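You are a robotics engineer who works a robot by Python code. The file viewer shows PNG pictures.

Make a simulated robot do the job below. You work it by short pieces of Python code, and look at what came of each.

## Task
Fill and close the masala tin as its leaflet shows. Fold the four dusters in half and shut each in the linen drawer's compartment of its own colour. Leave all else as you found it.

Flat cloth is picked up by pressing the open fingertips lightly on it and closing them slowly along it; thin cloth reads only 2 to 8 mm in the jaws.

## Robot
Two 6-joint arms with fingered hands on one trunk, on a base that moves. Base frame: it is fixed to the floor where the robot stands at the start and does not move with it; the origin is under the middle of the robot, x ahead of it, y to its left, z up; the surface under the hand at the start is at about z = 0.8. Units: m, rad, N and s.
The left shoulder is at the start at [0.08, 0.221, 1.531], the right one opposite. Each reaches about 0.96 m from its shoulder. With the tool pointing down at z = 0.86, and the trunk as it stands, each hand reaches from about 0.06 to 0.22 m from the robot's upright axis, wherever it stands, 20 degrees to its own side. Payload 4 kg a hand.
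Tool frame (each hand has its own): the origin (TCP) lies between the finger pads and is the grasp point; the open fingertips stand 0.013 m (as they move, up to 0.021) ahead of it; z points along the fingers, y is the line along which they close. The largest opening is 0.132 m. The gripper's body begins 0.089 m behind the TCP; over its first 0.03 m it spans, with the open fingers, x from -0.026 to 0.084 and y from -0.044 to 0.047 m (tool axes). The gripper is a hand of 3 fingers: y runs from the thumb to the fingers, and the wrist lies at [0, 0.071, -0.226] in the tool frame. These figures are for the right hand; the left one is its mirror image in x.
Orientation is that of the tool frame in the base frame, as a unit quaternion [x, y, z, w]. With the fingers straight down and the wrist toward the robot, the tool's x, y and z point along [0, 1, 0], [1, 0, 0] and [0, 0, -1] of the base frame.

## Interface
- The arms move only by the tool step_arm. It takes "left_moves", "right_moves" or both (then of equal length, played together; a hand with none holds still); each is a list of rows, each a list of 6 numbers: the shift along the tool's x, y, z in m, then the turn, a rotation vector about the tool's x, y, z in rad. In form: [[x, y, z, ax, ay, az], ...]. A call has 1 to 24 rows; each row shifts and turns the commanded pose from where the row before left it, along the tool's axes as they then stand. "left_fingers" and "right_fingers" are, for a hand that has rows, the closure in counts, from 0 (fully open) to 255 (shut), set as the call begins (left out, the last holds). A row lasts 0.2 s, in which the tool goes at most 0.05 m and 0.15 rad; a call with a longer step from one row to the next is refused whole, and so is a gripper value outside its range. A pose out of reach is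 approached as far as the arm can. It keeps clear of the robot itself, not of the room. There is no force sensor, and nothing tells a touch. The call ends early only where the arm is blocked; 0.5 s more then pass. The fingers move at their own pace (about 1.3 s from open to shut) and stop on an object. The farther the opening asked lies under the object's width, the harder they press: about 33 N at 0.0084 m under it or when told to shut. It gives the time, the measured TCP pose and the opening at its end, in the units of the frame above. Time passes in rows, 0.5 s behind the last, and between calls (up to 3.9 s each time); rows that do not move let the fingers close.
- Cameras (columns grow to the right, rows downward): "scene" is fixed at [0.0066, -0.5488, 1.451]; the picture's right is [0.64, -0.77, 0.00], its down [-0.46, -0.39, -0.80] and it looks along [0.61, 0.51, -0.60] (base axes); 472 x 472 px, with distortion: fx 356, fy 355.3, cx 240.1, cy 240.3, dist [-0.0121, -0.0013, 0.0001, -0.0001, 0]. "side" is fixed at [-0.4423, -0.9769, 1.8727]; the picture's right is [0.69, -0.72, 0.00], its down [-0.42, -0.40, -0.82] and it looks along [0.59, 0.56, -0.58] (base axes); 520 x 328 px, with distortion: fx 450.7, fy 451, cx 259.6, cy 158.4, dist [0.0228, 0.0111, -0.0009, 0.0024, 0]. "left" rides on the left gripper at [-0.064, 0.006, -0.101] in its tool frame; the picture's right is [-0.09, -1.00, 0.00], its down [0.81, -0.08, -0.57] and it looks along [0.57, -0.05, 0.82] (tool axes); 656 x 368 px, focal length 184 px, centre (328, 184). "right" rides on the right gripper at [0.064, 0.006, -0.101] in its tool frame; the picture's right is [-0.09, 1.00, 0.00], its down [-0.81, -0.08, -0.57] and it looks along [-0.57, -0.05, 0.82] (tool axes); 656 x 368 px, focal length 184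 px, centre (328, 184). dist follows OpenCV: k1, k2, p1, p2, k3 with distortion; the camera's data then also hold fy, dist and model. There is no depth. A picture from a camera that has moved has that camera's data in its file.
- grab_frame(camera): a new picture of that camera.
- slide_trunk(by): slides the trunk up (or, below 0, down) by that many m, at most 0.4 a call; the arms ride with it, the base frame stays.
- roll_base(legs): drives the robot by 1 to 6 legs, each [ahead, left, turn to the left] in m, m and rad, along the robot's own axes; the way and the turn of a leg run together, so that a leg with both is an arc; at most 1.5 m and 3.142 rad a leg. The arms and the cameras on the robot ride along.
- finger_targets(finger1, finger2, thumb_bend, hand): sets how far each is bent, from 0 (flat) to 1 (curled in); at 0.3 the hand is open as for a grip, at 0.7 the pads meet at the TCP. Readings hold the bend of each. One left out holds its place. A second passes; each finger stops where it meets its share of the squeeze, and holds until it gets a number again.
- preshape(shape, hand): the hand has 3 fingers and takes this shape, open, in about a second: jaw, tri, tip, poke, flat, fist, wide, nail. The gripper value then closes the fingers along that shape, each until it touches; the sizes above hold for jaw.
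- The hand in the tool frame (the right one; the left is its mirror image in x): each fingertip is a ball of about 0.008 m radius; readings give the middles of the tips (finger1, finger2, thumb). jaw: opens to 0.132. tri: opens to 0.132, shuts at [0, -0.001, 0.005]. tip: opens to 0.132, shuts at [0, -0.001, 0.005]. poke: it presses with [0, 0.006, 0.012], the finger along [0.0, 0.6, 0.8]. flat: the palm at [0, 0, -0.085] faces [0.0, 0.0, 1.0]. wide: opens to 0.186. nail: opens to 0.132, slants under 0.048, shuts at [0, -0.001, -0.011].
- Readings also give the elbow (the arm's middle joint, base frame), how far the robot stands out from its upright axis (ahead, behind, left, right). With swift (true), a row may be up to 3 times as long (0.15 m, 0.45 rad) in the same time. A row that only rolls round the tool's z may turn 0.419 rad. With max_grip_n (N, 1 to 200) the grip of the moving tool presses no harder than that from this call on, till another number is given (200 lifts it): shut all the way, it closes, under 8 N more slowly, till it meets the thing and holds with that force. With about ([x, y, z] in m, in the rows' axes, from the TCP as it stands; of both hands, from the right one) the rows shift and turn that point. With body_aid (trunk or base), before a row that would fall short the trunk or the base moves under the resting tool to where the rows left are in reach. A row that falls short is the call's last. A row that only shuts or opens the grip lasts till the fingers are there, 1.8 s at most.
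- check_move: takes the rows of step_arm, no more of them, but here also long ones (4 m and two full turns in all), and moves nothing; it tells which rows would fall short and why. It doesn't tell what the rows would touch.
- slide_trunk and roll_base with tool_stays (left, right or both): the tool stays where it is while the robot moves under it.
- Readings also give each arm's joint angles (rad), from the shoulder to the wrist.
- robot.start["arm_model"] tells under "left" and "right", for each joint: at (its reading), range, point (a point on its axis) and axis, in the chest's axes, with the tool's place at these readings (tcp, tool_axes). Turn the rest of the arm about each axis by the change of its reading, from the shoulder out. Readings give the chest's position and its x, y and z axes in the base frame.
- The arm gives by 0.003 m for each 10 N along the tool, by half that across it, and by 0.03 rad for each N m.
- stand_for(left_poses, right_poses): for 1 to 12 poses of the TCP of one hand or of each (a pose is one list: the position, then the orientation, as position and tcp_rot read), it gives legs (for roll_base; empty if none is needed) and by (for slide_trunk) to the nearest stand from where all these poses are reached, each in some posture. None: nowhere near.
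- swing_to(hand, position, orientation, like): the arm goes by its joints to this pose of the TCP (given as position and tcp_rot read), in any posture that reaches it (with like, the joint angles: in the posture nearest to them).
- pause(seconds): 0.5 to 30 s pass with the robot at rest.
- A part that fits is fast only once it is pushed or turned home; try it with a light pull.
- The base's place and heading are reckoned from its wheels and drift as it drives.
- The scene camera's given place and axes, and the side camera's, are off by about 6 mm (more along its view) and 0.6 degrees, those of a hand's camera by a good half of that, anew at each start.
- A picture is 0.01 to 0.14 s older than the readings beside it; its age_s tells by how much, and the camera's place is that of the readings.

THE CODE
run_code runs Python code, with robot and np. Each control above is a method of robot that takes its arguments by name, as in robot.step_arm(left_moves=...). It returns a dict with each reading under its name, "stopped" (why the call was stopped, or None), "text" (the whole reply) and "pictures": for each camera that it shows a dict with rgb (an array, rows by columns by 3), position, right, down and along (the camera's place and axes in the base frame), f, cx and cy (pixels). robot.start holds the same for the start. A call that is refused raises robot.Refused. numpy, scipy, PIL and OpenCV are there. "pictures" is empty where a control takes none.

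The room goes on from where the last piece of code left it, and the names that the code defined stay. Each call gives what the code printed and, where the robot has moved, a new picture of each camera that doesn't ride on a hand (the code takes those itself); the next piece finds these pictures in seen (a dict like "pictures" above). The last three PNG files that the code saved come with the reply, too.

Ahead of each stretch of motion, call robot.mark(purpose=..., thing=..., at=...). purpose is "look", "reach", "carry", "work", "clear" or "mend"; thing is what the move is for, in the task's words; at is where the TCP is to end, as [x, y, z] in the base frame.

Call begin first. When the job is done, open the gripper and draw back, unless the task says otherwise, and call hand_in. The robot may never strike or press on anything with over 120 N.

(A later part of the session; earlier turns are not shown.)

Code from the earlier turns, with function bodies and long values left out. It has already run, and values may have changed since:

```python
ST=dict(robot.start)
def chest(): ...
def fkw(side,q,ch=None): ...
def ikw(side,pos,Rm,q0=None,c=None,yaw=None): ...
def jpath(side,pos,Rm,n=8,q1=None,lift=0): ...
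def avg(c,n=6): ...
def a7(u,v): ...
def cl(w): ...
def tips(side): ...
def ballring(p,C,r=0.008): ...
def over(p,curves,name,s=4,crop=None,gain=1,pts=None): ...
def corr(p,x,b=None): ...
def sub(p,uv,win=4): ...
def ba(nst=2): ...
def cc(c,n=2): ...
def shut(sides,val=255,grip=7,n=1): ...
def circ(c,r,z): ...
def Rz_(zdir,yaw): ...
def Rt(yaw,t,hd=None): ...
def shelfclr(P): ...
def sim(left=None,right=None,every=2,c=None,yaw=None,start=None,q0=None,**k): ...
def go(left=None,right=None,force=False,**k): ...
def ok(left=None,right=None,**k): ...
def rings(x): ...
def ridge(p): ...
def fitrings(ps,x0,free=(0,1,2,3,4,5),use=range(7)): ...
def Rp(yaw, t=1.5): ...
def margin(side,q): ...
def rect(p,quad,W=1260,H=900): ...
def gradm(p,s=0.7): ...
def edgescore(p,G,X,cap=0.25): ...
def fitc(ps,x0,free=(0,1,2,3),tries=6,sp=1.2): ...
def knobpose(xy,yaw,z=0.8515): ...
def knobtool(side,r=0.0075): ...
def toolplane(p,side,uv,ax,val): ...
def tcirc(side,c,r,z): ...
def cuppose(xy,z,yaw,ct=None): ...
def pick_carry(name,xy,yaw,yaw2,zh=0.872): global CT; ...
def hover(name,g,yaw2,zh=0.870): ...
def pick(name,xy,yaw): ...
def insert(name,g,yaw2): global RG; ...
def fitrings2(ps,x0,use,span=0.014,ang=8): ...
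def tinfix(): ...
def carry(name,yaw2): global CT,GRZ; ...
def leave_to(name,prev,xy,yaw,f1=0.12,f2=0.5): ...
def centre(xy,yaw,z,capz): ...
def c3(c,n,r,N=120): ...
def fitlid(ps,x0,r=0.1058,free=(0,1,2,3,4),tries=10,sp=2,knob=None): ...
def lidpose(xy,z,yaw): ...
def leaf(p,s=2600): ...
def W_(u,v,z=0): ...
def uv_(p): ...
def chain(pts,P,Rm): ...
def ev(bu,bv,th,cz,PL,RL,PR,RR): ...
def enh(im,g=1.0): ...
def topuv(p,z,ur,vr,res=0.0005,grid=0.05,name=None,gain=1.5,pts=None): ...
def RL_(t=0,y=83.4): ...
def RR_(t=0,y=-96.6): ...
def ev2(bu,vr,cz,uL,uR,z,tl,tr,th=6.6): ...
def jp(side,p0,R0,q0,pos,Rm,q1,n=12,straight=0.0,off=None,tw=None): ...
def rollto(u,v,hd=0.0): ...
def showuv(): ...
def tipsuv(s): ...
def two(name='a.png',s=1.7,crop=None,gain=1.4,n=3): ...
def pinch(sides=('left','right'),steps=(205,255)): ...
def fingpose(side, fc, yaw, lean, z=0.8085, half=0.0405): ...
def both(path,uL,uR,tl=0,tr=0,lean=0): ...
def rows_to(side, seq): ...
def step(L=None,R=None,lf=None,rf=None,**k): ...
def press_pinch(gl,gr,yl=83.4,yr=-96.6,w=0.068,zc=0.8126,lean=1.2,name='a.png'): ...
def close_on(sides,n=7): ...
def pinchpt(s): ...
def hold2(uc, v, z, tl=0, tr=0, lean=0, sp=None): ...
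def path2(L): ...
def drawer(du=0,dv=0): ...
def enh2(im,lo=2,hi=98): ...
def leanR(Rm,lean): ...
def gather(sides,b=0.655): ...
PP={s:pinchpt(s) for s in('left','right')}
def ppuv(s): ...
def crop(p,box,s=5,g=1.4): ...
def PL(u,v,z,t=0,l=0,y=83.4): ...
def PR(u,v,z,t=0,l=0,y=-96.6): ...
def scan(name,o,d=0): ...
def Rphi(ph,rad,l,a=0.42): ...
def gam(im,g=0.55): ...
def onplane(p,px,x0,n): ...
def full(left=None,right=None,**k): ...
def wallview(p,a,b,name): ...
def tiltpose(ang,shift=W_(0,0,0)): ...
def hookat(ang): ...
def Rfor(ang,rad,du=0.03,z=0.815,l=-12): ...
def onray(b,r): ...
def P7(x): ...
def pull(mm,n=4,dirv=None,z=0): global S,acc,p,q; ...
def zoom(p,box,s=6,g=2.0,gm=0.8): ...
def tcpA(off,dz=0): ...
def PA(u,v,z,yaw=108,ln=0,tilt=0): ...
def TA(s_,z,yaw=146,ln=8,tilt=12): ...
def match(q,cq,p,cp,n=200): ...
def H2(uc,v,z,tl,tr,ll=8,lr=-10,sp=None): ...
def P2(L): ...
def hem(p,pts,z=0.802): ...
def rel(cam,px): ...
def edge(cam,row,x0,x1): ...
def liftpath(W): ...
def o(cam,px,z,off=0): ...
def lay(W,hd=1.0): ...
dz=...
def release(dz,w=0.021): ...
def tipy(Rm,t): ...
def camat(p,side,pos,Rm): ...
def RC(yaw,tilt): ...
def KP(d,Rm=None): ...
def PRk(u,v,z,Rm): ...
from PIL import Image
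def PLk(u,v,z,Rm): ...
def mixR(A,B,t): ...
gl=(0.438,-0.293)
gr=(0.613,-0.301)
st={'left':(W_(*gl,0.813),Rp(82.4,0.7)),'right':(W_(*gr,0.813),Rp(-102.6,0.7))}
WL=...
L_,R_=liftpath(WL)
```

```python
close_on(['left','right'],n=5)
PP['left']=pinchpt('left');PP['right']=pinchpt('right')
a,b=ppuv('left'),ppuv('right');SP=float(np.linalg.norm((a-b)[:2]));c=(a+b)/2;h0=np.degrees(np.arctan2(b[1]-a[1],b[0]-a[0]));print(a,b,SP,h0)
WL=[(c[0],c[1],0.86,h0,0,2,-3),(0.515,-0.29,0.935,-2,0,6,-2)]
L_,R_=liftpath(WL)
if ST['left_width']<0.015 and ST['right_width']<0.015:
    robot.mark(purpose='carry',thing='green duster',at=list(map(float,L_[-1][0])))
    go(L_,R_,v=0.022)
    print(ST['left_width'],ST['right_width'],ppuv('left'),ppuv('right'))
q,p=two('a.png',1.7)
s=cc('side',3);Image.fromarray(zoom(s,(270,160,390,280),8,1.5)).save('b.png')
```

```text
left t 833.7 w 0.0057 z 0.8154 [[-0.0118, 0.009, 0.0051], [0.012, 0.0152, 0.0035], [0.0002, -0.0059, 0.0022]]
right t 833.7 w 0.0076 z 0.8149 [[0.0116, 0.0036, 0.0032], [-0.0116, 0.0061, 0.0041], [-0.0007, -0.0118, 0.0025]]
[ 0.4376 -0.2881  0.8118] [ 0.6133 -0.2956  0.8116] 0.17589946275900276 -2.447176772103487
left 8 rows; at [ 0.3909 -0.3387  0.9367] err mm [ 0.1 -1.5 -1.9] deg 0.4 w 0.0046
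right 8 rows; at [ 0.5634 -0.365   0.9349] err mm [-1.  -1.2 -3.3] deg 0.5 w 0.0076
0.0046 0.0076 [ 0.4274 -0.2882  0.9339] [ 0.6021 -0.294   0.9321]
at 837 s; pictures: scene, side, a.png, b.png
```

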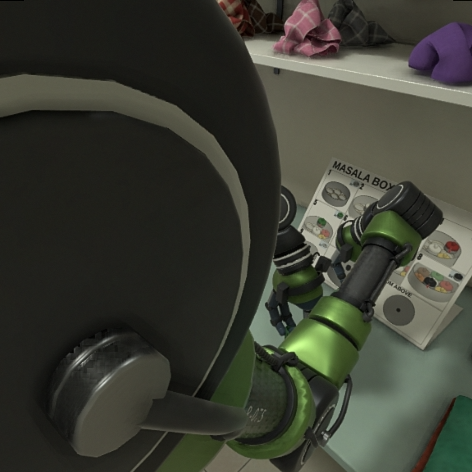

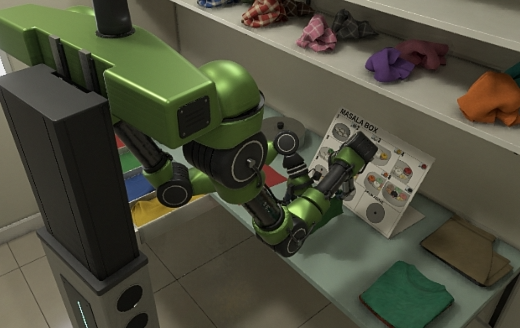

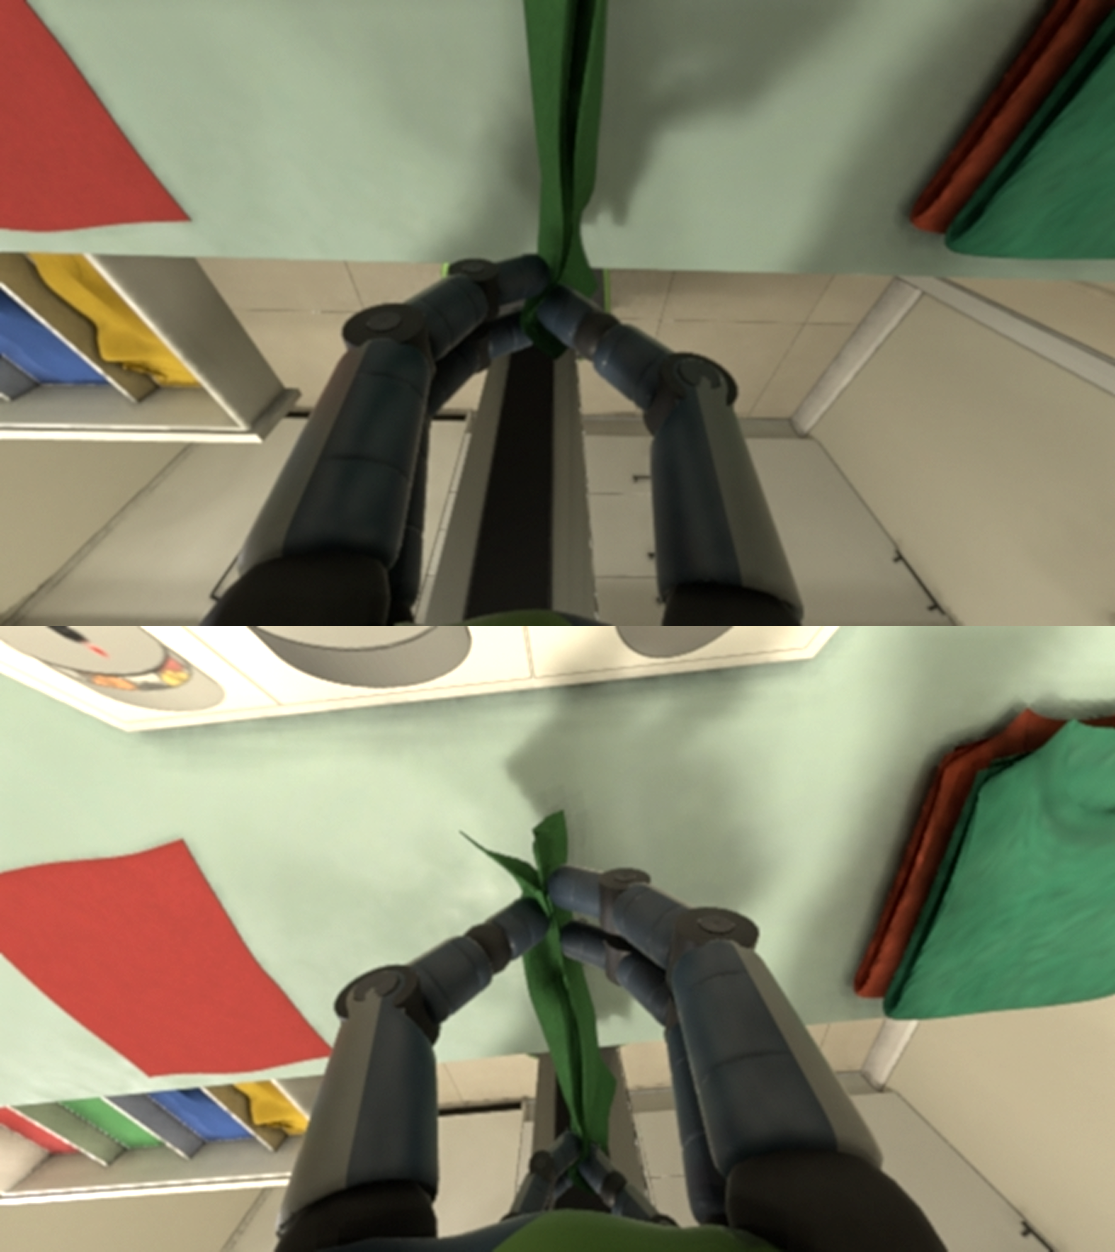

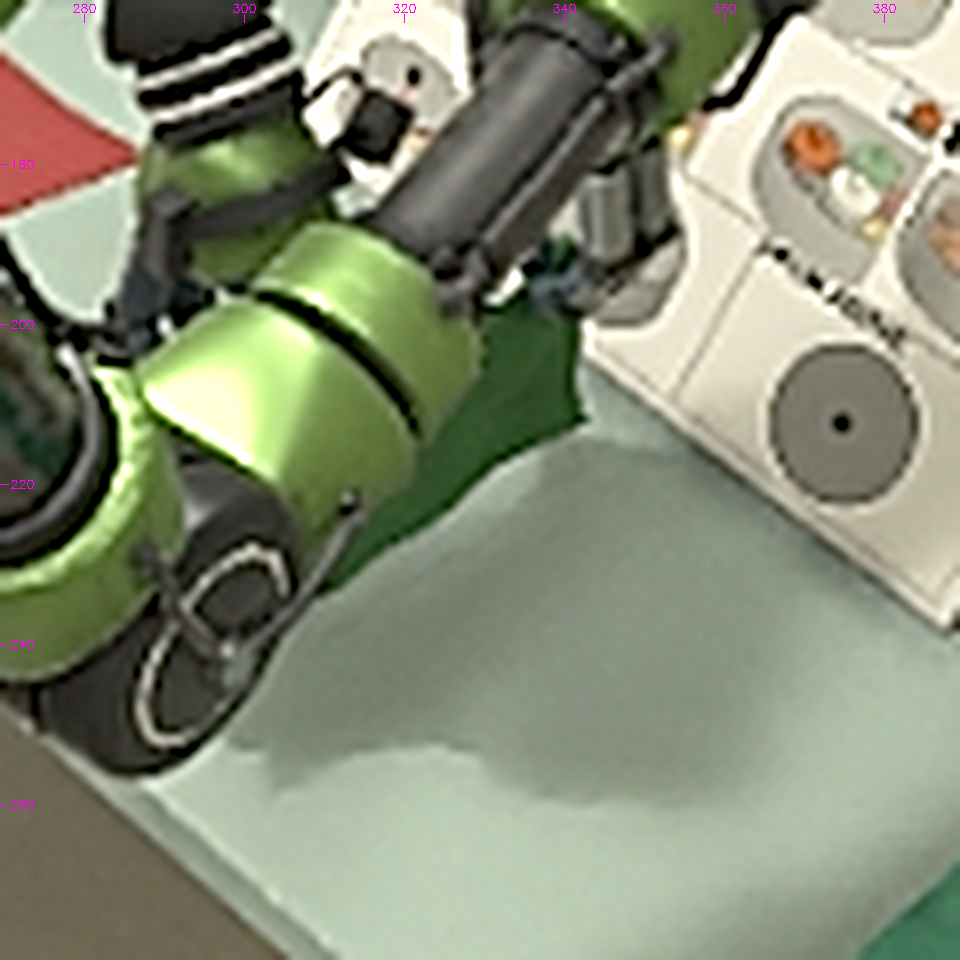

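```python
print(ST['chest position'],ST['robot x, y, heading'],uv_(ST['robot x, y, heading'][:2]))
WL2=[(0.43,-0.22,0.943,0,0,11,0),(0.32,-0.14,0.943,1,0,14,1),(0.258,-0.10,0.94,1,0,15,1)]
L_,R_=liftpath(WL2)
sim(L_,R_,v=0.03,every=3)
def chest_at(u,v):
    b=np.array(ST['robot x, y, heading'][:2]);c=np.array(ST['chest position'],float).copy();c[:2]+=W_(u,v)[:2]-b;return c
dv=0.187
LAY=[(0.225,0.495,0.915,0,16,-4,-6),(0.218,0.54,0.875,0,19,-12,-15),(0.218,0.555,0.83,0,20,-12,-15),(0.218,0.55,0.797,0,20,-12,-15),(0.222,0.50,0.772,0,20,-12,-15),(0.223,0.45,0.757,0,20,-11,-14),(0.224,0.42,0.75,0,21,-9,-12),(0.224,0.397,0.742,0,21,-7,-9),(0.224,0.383,0.726,0,21,-5,-7),(0.224,0.377,0.714,0,21,-4,-6)]
LG=[(a[0],a[1]+dv)+a[2:] for a in LAY]
Lg,Rg=lay(LG)
sh=W_(-0.08,0.514)-W_(*uv_(ST['robot x, y, heading'][:2])[:2]);sh[2]=0
st={'left':(L_[-1][0]+sh,L_[-1][1]),'right':(R_[-1][0]+sh,R_[-1][1])}
print('--- lay');sim(Lg,Rg,start=st,c=chest_at(-0.08,0.514),v=0.03,every=3)
```

```text
[-0.071, -0.2353, 1.4059] [-0.0738, -0.2338, 0.068] [-0.0464 -0.2407]
l 0 [ 0.391 -0.339  0.937] q [-0.62  0.32  1.65  0.64 -1.64  2.13] e 0.000 wr [ 0.4  -0.27  1.16] el [ 0.12 -0.09  1.06] shelf 0.243
l 3 [ 0.345 -0.292  0.943] q [-0.59  0.16  1.89  0.65 -1.71  2.17] e 0.000 wr [ 0.35 -0.22  1.17] el [ 0.08 -0.06  1.04] shelf 0.286
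l 6 [ 0.286 -0.235  0.947] q [-0.53 -0.03  2.14  0.66 -1.77  2.18] e 0.000 wr [ 0.29 -0.17  1.17] el [ 0.01 -0.02  1.03] shelf 0.345
l 9 [ 0.225 -0.18   0.947] q [-0.45 -0.25  2.34  0.69 -1.8   2.12] e 0.000 wr [ 0.23 -0.11  1.17] el [-0.06  0.01  1.03] shelf 0.409
l 12 [ 0.166 -0.131  0.944] q [-0.33 -0.47  2.49  0.71 -1.81  1.99] e 0.000 wr [ 0.17 -0.06  1.17] el [-0.14  0.02  1.05] shelf 0.472
l 13 [ 0.157 -0.123  0.944] q [-0.3  -0.51  2.51  0.72 -1.82  1.96] e 0.000 wr [ 0.16 -0.05  1.17] el [-0.15  0.02  1.06] shelf 0.481
r 0 [ 0.563 -0.365  0.935] q [ 0.03  0.39  1.54  0.67 -1.65  1.88] e 0.000 wr [ 0.53 -0.43  1.16] el [ 0.2  -0.45  1.07] shelf 0.149
r 3 [ 0.518 -0.315  0.942] q [-0.09  0.26  1.74  0.62 -1.62  1.96] e 0.000 wr [ 0.47 -0.38  1.16] el [ 0.15 -0.43  1.05] shelf 0.177
r 6 [ 0.46  -0.255  0.946] q [-0.26  0.14  1.92  0.54 -1.56  2.07] e 0.000 wr [ 0.41 -0.32  1.17] el [ 0.1  -0.42  1.04] shelf 0.232
r 9 [ 0.399 -0.198  0.946] q [-0.47  0.04  2.03  0.42 -1.47  2.21] e 0.000 wr [ 0.34 -0.26  1.17] el [ 0.07 -0.42  1.03] shelf 0.296
r 12 [ 0.34  -0.148  0.944] q [-0.69 -0.01  2.08  0.28 -1.39  2.38] e 0.000 wr [ 0.28 -0.21  1.16] el [ 0.04 -0.43  1.03] shelf 0.361
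r 13 [ 0.331 -0.141  0.943] q [-0.72 -0.02  2.09  0.26 -1.38  2.4 ] e 0.000 wr [ 0.27 -0.2   1.16] el [ 0.04 -0.43  1.03] shelf 0.370
arm-arm [0.12 0.12 0.12 0.12 0.12 0.13 0.13 0.14 0.14 0.15 0.14 0.14 0.14 0.14]
--- lay
l 0 [0.21  0.63  0.944] q [-0.3  -0.51  2.51  0.72 -1.82  1.96] e 0.000 wr [0.22 0.7  1.17] el [-0.1   0.78  1.06] shelf 0.516
l 3 [0.213 0.683 0.895] q [-0.2  -0.56  2.41  0.56 -1.8   1.75] e 0.000 wr [0.22 0.72 1.13] el [-0.12  0.76  1.07] shelf 0.531
l 6 [0.214 0.714 0.816] q [-0.1  -0.58  2.2   0.49 -1.65  1.54] e 0.000 wr [0.21 0.74 1.05] el [-0.13  0.75  1.07] shelf 0.563
l 9 [0.21  0.646 0.77 ] q [-0.48 -0.53  2.04  0.48 -1.37  1.82] e 0.000 wr [0.21 0.67 1.01] el [-0.1   0.8   1.06] shelf 0.581
l 12 [0.202 0.561 0.746] q [-0.78 -0.43  1.9   0.51 -1.16  2.05] e 0.000 wr [0.21 0.6  0.98] el [-0.05  0.82  1.05] shelf 0.593
l 14 [0.199 0.54  0.717] q [-0.81 -0.4   1.79  0.57 -1.05  2.01] e 0.000 wr [0.2  0.59 0.95] el [-0.04  0.82  1.05] shelf 0.610
r 0 [0.385 0.613 0.943] q [-0.72 -0.02  2.09  0.26 -1.38  2.4 ] e 0.000 wr [0.32 0.55 1.16] el [0.1  0.32 1.03] shelf 0.404
r 3 [0.387 0.666 0.894] q [-0.78 -0.07  1.93  0.32 -0.98  2.37] e 0.000 wr [0.31 0.56 1.09] el [0.08 0.31 1.03] shelf 0.445
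r 6 [0.388 0.697 0.815] q [-0.83 -0.05  1.65  0.37 -0.64  2.3 ] e 0.000 wr [0.3  0.58 1.  ] el [0.08 0.31 1.03] shelf 0.502
r 9 [0.384 0.629 0.769] q [-0.71 -0.18  1.64  0.61 -0.58  2.  ] e 0.000 wr [0.29 0.52 0.96] el [0.05 0.28 1.03] shelf 0.527
r 12 [0.376 0.543 0.745] q [-0.55 -0.3   1.7   0.67 -0.67  1.8 ] e 0.000 wr [0.28 0.45 0.94] el [0.01 0.26 1.04] shelf 0.538
r 14 [0.373 0.522 0.717] q [-0.52 -0.29  1.63  0.67 -0.65  1.74] e 0.000 wr [0.28 0.44 0.92] el [0.01 0.26 1.04] shelf 0.553
arm-arm [0.14 0.14 0.14 0.14 0.13 0.13 0.13 0.13 0.13 0.13 0.13 0.13 0.13 0.13 0.13]
at 837 s; pictures: none, as the robot has not moved
```

```python
robot.mark(purpose='carry',thing='green duster',at=list(map(float,W_(0.135,0.654,0.94))))
go(L_,R_,v=0.035)
rollto(-0.085,0.514,hd=ST['robot x, y, heading'][2])
print(ST['left_width'],ST['right_width'],ppuv('left'),ppuv('right'))
q,p=two('a.png',1.7)
A=topuv(q,0.727,(0.0,0.45),(0.40,0.95),res=0.0007,gain=1.3)
B=topuv(p,0.727,(0.0,0.45),(0.40,0.95),res=0.0007,gain=1.3)
Image.fromarray(np.hstack([A,B])).save('b.png')
B=topuv(p,0.80,(0.25,0.55),(0.35,0.95),res=0.0007,gain=1.3)
C=topuv(p,0.84,(0.25,0.55),(0.35,0.95),res=0.0007,gain=1.3)
Image.fromarray(np.vstack([B,C])).save('c.png')
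```

```text
left 11 rows; at [ 0.1557 -0.1255  0.9443] err mm [-1.3 -2.   0.7] deg 0.3 w 0.0045
right 11 rows; at [ 0.3307 -0.1374  0.9461] err mm [-0.4  3.5  2.9] deg 0.1 w 0.0076
base uv [-0.082   0.4963] 0.073 None t 844.3
0.0045 0.0076 [0.1362 0.6369 0.9425] [0.3129 0.6456 0.943 ]
at 844 s; pictures: scene, side, a.png, b.png, c.png
```

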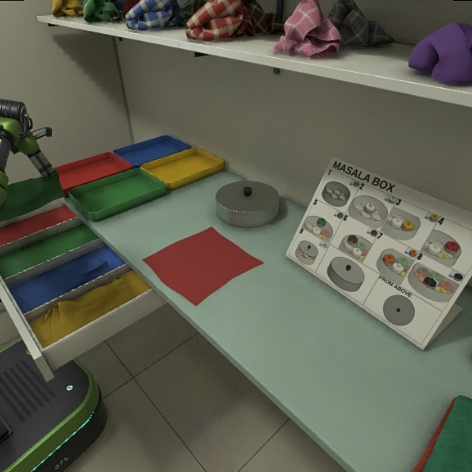

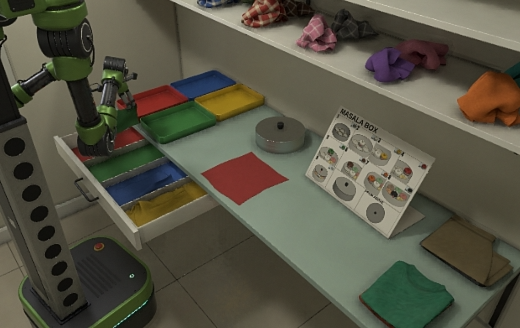

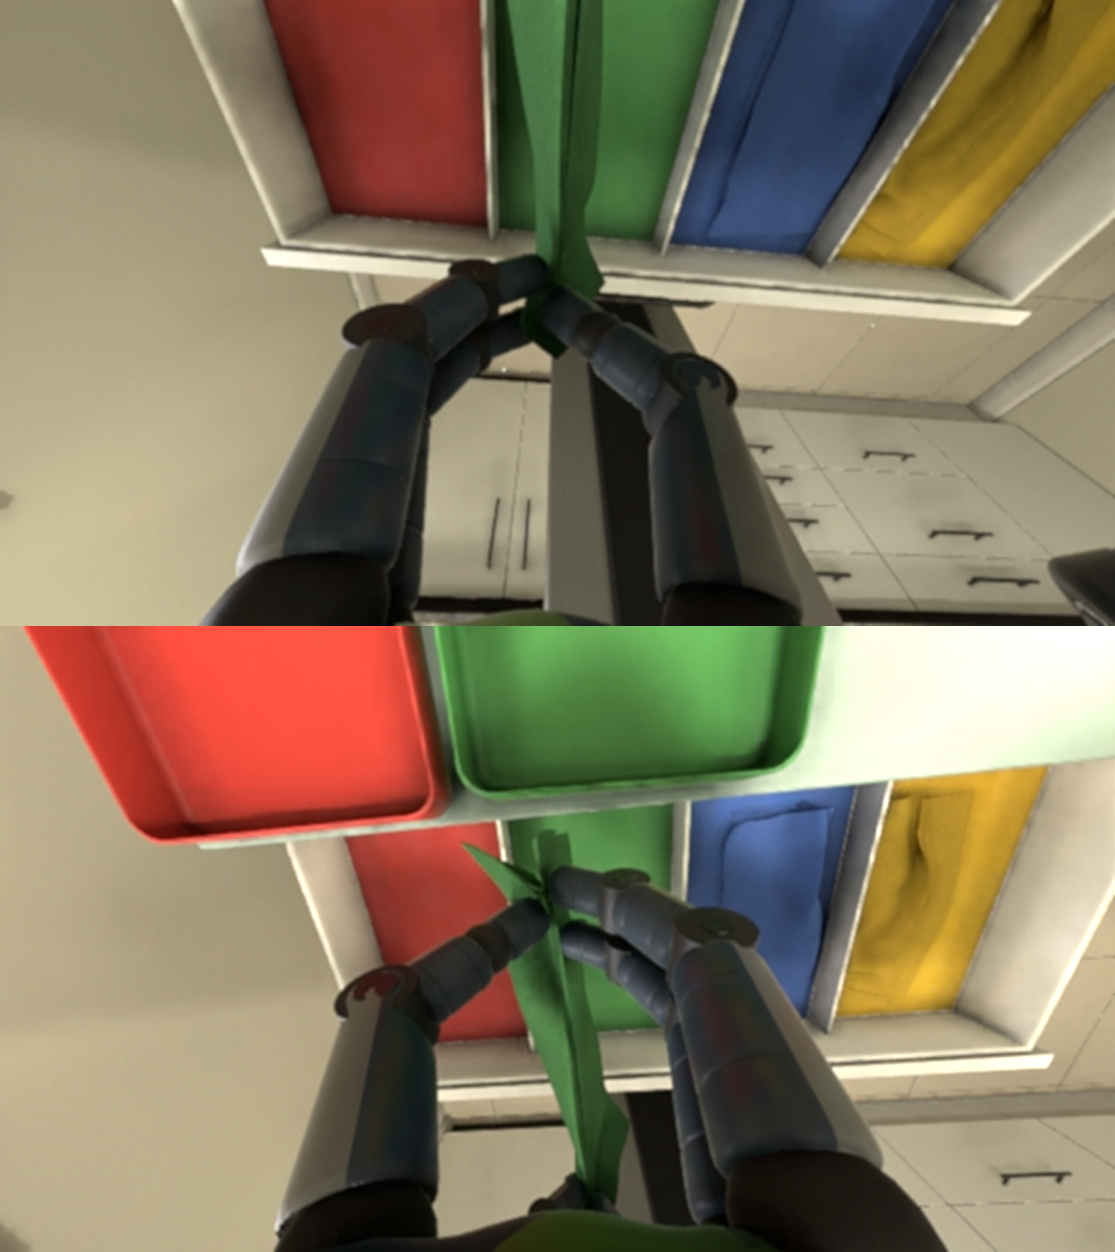

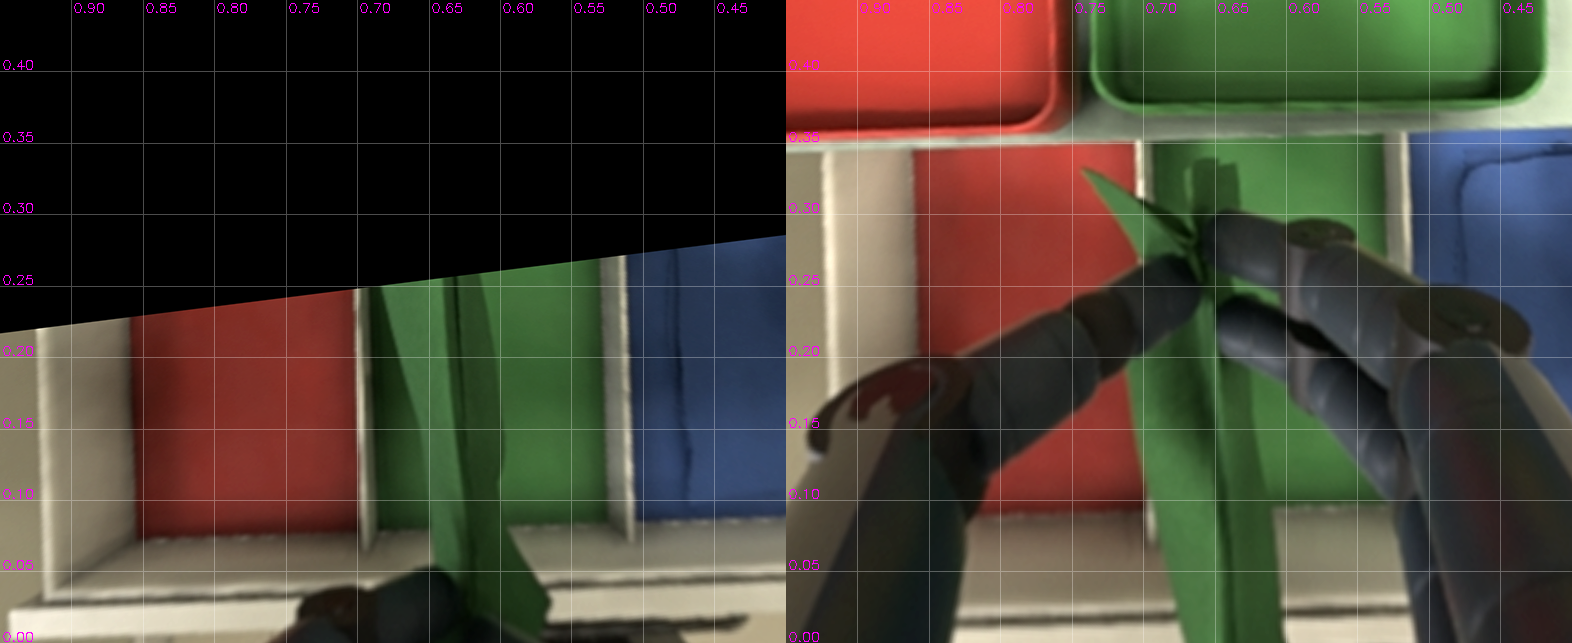

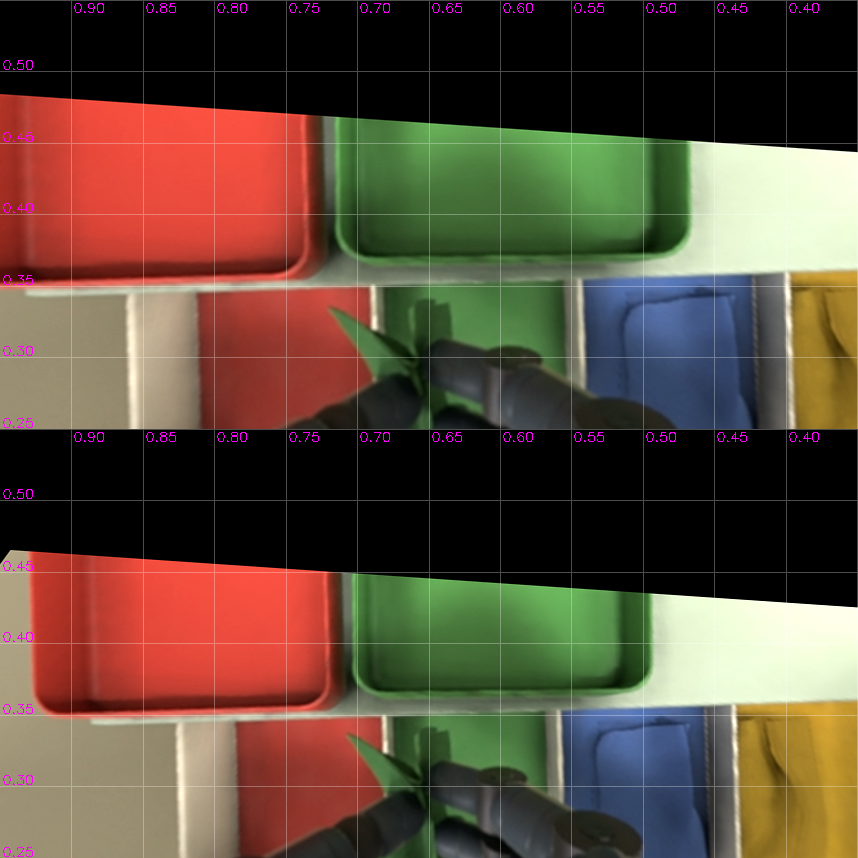

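```python
LG=[(0.214,0.685,0.915,0,17,-5,-7),(0.209,0.725,0.875,0,19,-13,-16),(0.208,0.740,0.83,0,20,-14,-17),(0.208,0.737,0.797,0,20,-14,-17),(0.212,0.689,0.772,0,20,-12,-15),(0.214,0.639,0.757,0,21,-11,-14),(0.215,0.609,0.75,0,22,-9,-12),(0.215,0.586,0.742,0,22,-7,-9),(0.215,0.572,0.726,0,22,-5,-7),(0.215,0.566,0.714,0,22,-4,-6)]
Lg,Rg=lay(LG,hd=1.3)
sim(Lg,Rg,v=0.03,every=4)
print(ok(Lg,Rg,v=0.03) if 'ok' in globals() else '')
robot.mark(purpose='carry',thing='green duster',at=list(map(float,Lg[-1][0])))
go(Lg[:4],Rg[:4],v=0.022)
print(ppuv('left'),ppuv('right'))
q,p=two('a.png',1.7)
s2=cc('scene',3);Image.fromarray(zoom(s2,(0,150,160,330),6,1.5)).save('c.png')
```

```text
l 0 [0.208 0.614 0.945] q [-0.3  -0.5   2.51  0.72 -1.82  1.97] e 0.000 wr [0.22 0.68 1.17] el [-0.1   0.76  1.06] shelf 0.516
l 4 [0.203 0.691 0.887] q [-0.12 -0.59  2.41  0.52 -1.81  1.66] e 0.000 wr [0.2  0.72 1.12] el [-0.14  0.73  1.07] shelf 0.543
l 8 [0.203 0.695 0.791] q [-0.15 -0.59  2.13  0.47 -1.55  1.55] e 0.000 wr [0.2  0.71 1.03] el [-0.14  0.74  1.07] shelf 0.582
l 12 [0.196 0.588 0.754] q [-0.65 -0.5   1.98  0.5  -1.24  1.95] e 0.000 wr [0.2  0.62 0.99] el [-0.08  0.81  1.06] shelf 0.596
l 15 [0.191 0.542 0.717] q [-0.77 -0.44  1.82  0.59 -1.07  1.96] e 0.000 wr [0.2  0.6  0.95] el [-0.06  0.81  1.05] shelf 0.618
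r 0 [0.384 0.602 0.946] q [-0.72 -0.    2.08  0.26 -1.39  2.41] e 0.000 wr [0.32 0.54 1.16] el [0.1  0.31 1.03] shelf 0.401
r 4 [0.377 0.675 0.887] q [-0.83 -0.06  1.88  0.3  -0.88  2.41] e 0.000 wr [0.29 0.56 1.08] el [0.08 0.3  1.03] shelf 0.463
r 8 [0.377 0.679 0.79 ] q [-0.84 -0.07  1.59  0.42 -0.55  2.24] e 0.000 wr [0.29 0.56 0.97] el [0.08 0.29 1.03] shelf 0.525
r 12 [0.37  0.572 0.753] q [-0.67 -0.26  1.67  0.61 -0.57  1.92] e 0.000 wr [0.27 0.47 0.94] el [0.03 0.25 1.03] shelf 0.546
r 15 [0.365 0.526 0.717] q [-0.6  -0.28  1.62  0.59 -0.59  1.85] e 0.000 wr [0.27 0.44 0.92] el [0.02 0.24 1.03] shelf 0.563
arm-arm [0.14 0.14 0.14 0.14 0.13 0.13 0.13 0.13 0.13 0.13 0.13 0.13 0.13 0.12 0.12 0.12]
every row is in reach
left 11 rows; at [0.2043 0.7121 0.7981] err mm [ 0.9 -0.4 -1.6] deg 0.3 w 0.0045
right 11 rows; at [0.3791 0.6975 0.7994] err mm [1.7 1.5 0.5] deg 0.1 w 0.0076
[0.121  0.735  0.7959] [0.2973 0.7409 0.7979]
at 848 s; pictures: scene, side, a.png, c.png
```

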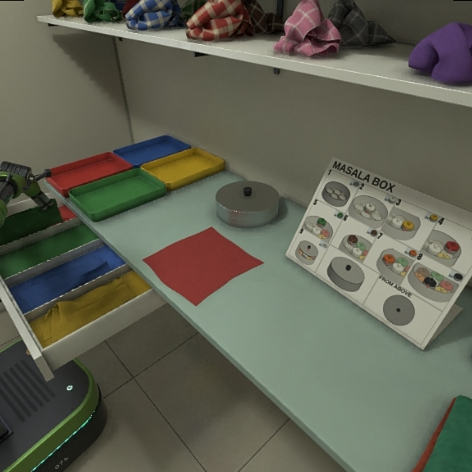

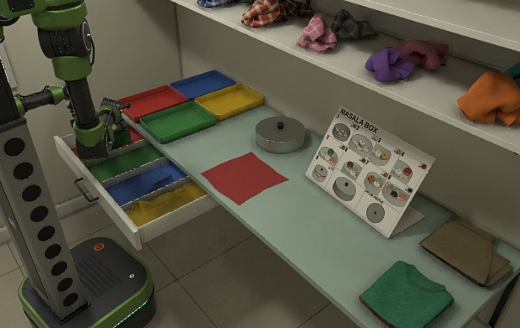

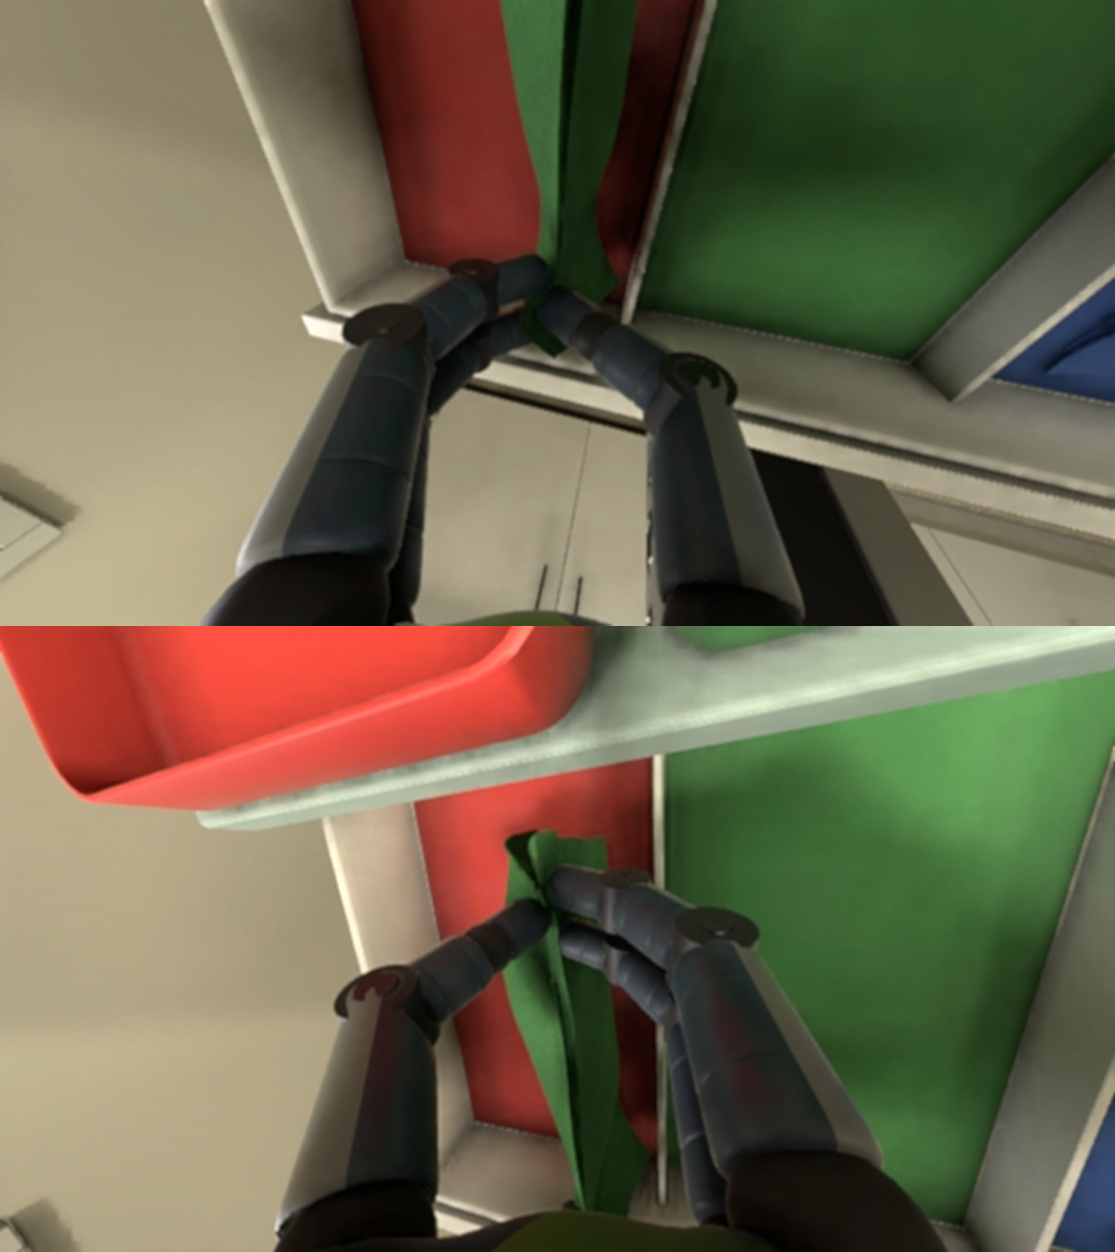

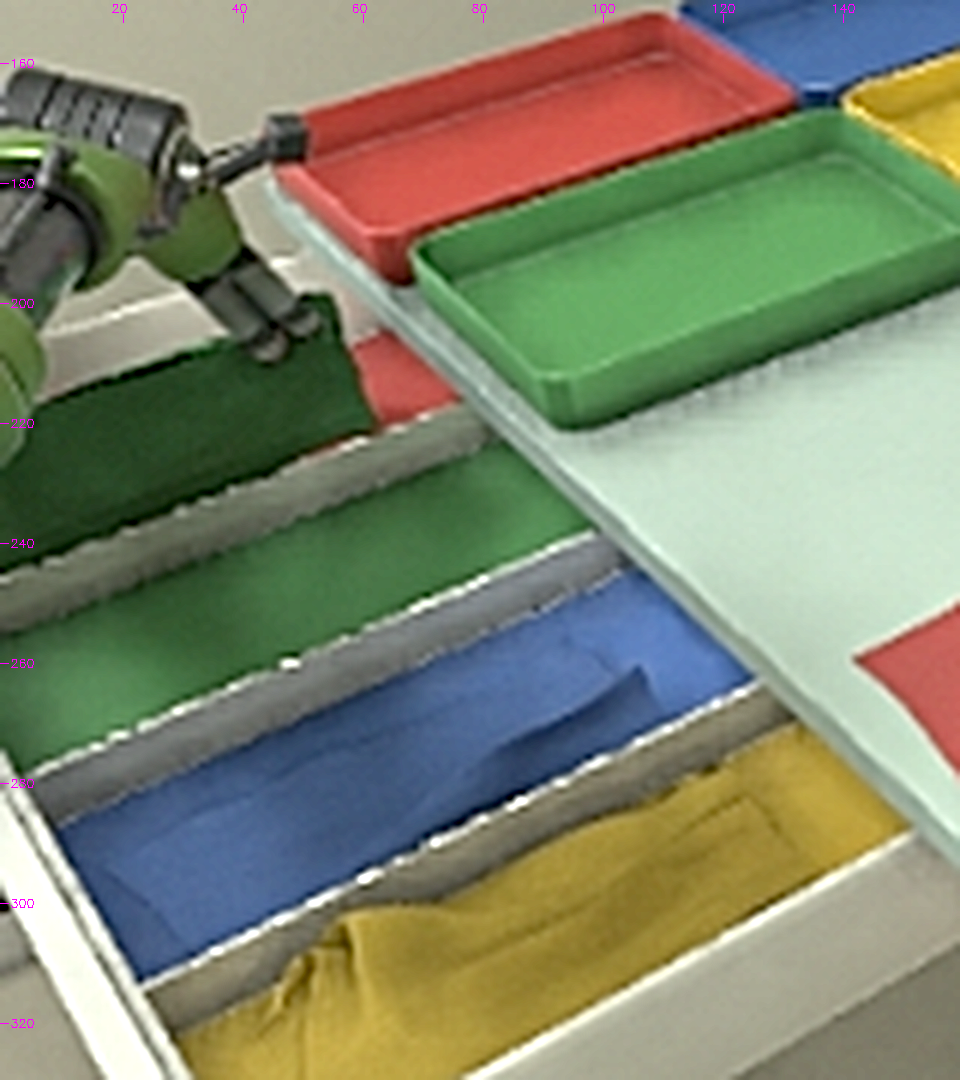

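```python
go(Lg[4:],Rg[4:],v=0.018)
print(ppuv('left'),ppuv('right'));print(dz)
q,p=two('a.png',1.7)
s2=cc('scene',3);Image.fromarray(zoom(s2,(0,150,160,330),6,1.5)).save('c.png')
A=topuv(q,0.695,(0.03,0.38),(0.48,0.78),res=0.0005,gain=1.6)
B=topuv(p,0.695,(0.03,0.38),(0.48,0.78),res=0.0005,gain=1.6)
Image.fromarray(np.hstack([A,B])).save('b.png')
```

```text
left 13 rows; at [0.1889 0.542  0.7173] err mm [-1.8 -0.3 -0.1] deg 0.4 w 0.0045
right 13 rows; at [0.3646 0.5245 0.7138] err mm [-0.  -1.3 -2.9] deg 0.2 w 0.0076
[0.1253 0.564  0.7148] [0.3029 0.567  0.7115]
[(0, 0, -0.001), (0, 0, 0.0), (0, -0.001, 0.006), (0, -0.003, 0.016), (0, -0.006, 0.03), (-0.001, -0.008, 0.048), (-0.003, -0.008, 0.07)]
at 851 s; pictures: scene, side, a.png, c.png, b.png
```

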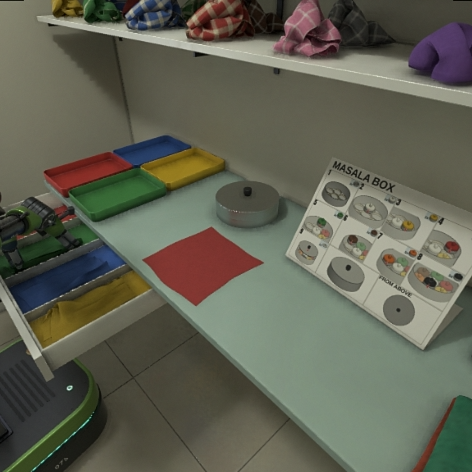

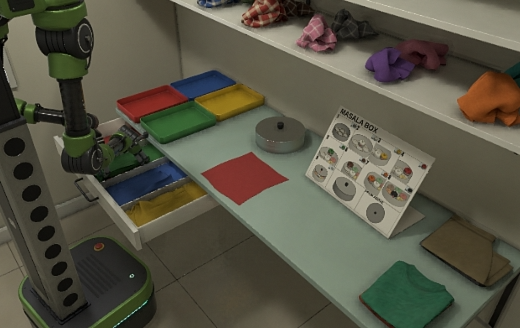

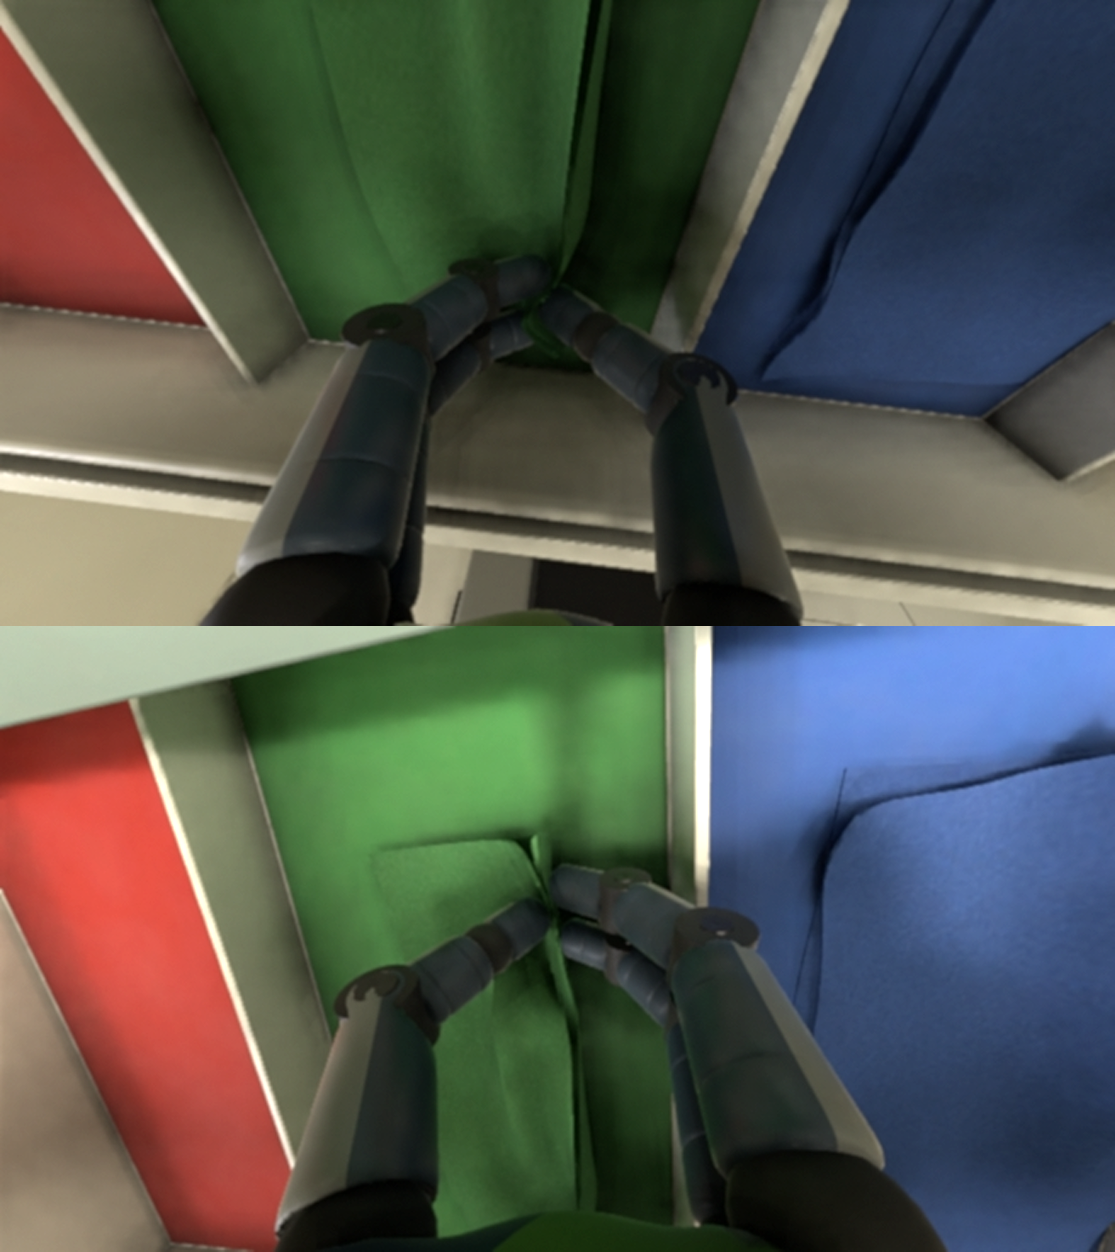

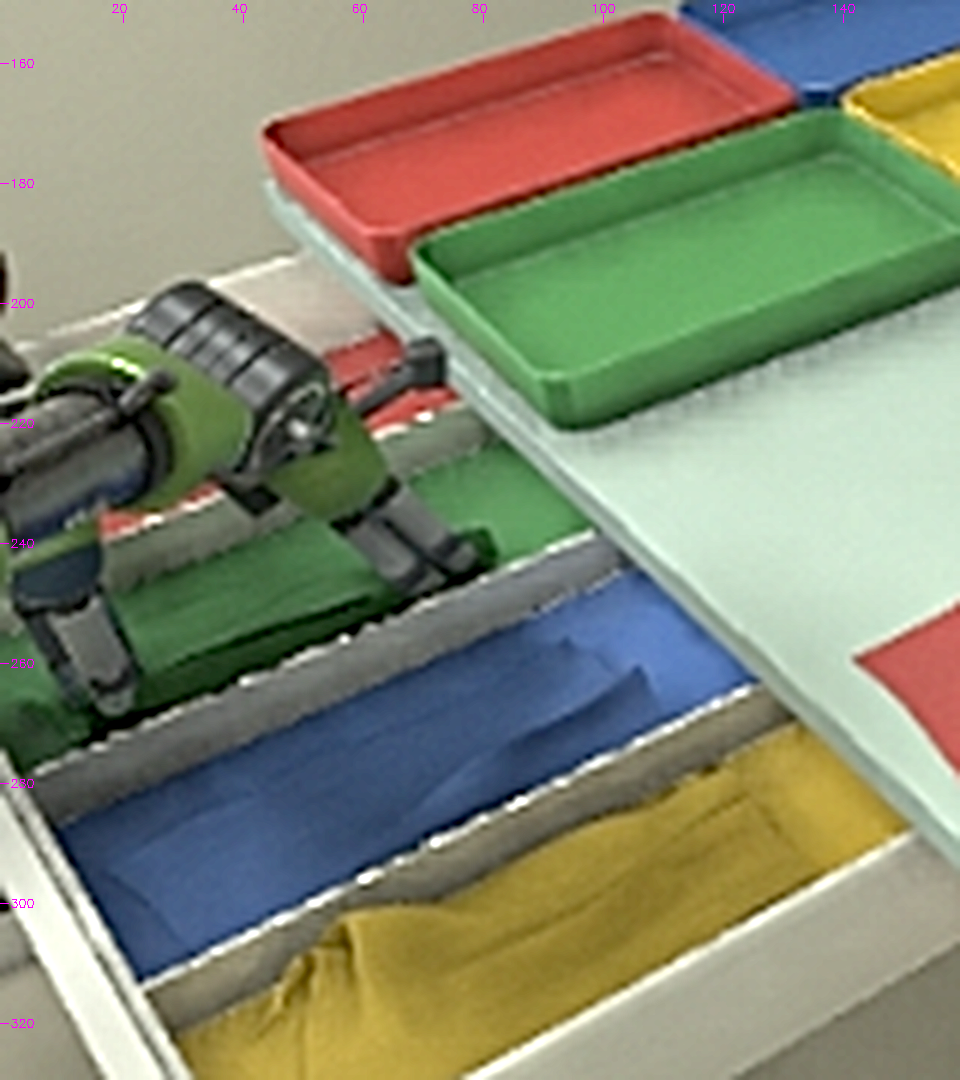

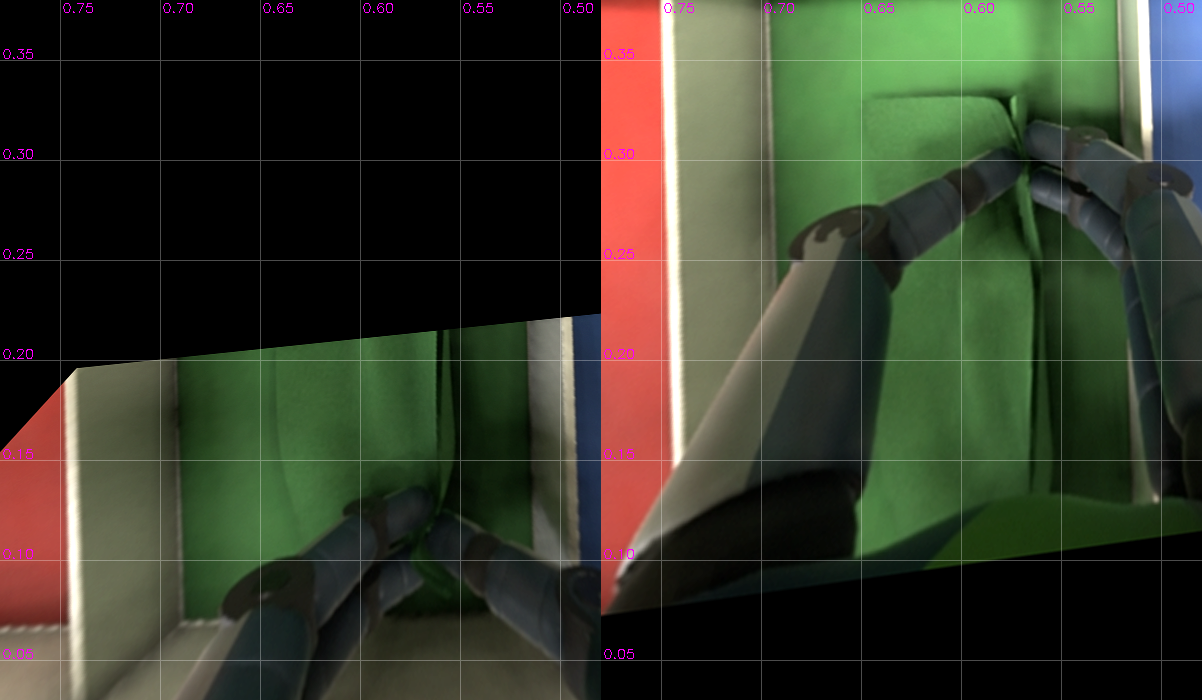

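```python
robot.mark(purpose='clear',thing='green duster',at=list(map(float,W_(0.125,0.555,0.865))))
release(dz)
print(ppuv('left'),ppuv('right'),ST['left_width'],ST['right_width'])
q,p=two('a.png',1.7)
s2=cc('scene',3);Image.fromarray(zoom(s2,(0,150,160,330),6,1.5)).save('c.png')
A=topuv(q,0.695,(0.03,0.38),(0.48,0.78),res=0.0005,gain=1.6)
B=topuv(p,0.695,(0.03,0.38),(0.48,0.78),res=0.0005,gain=1.6)
Image.fromarray(np.hstack([A,B])).save('b.png')
```

```text
[0.1229 0.5502 0.7816] [0.3003 0.5538 0.7816] 0.0212 0.0218
at 854 s; pictures: scene, side, a.png, c.png, b.png
```

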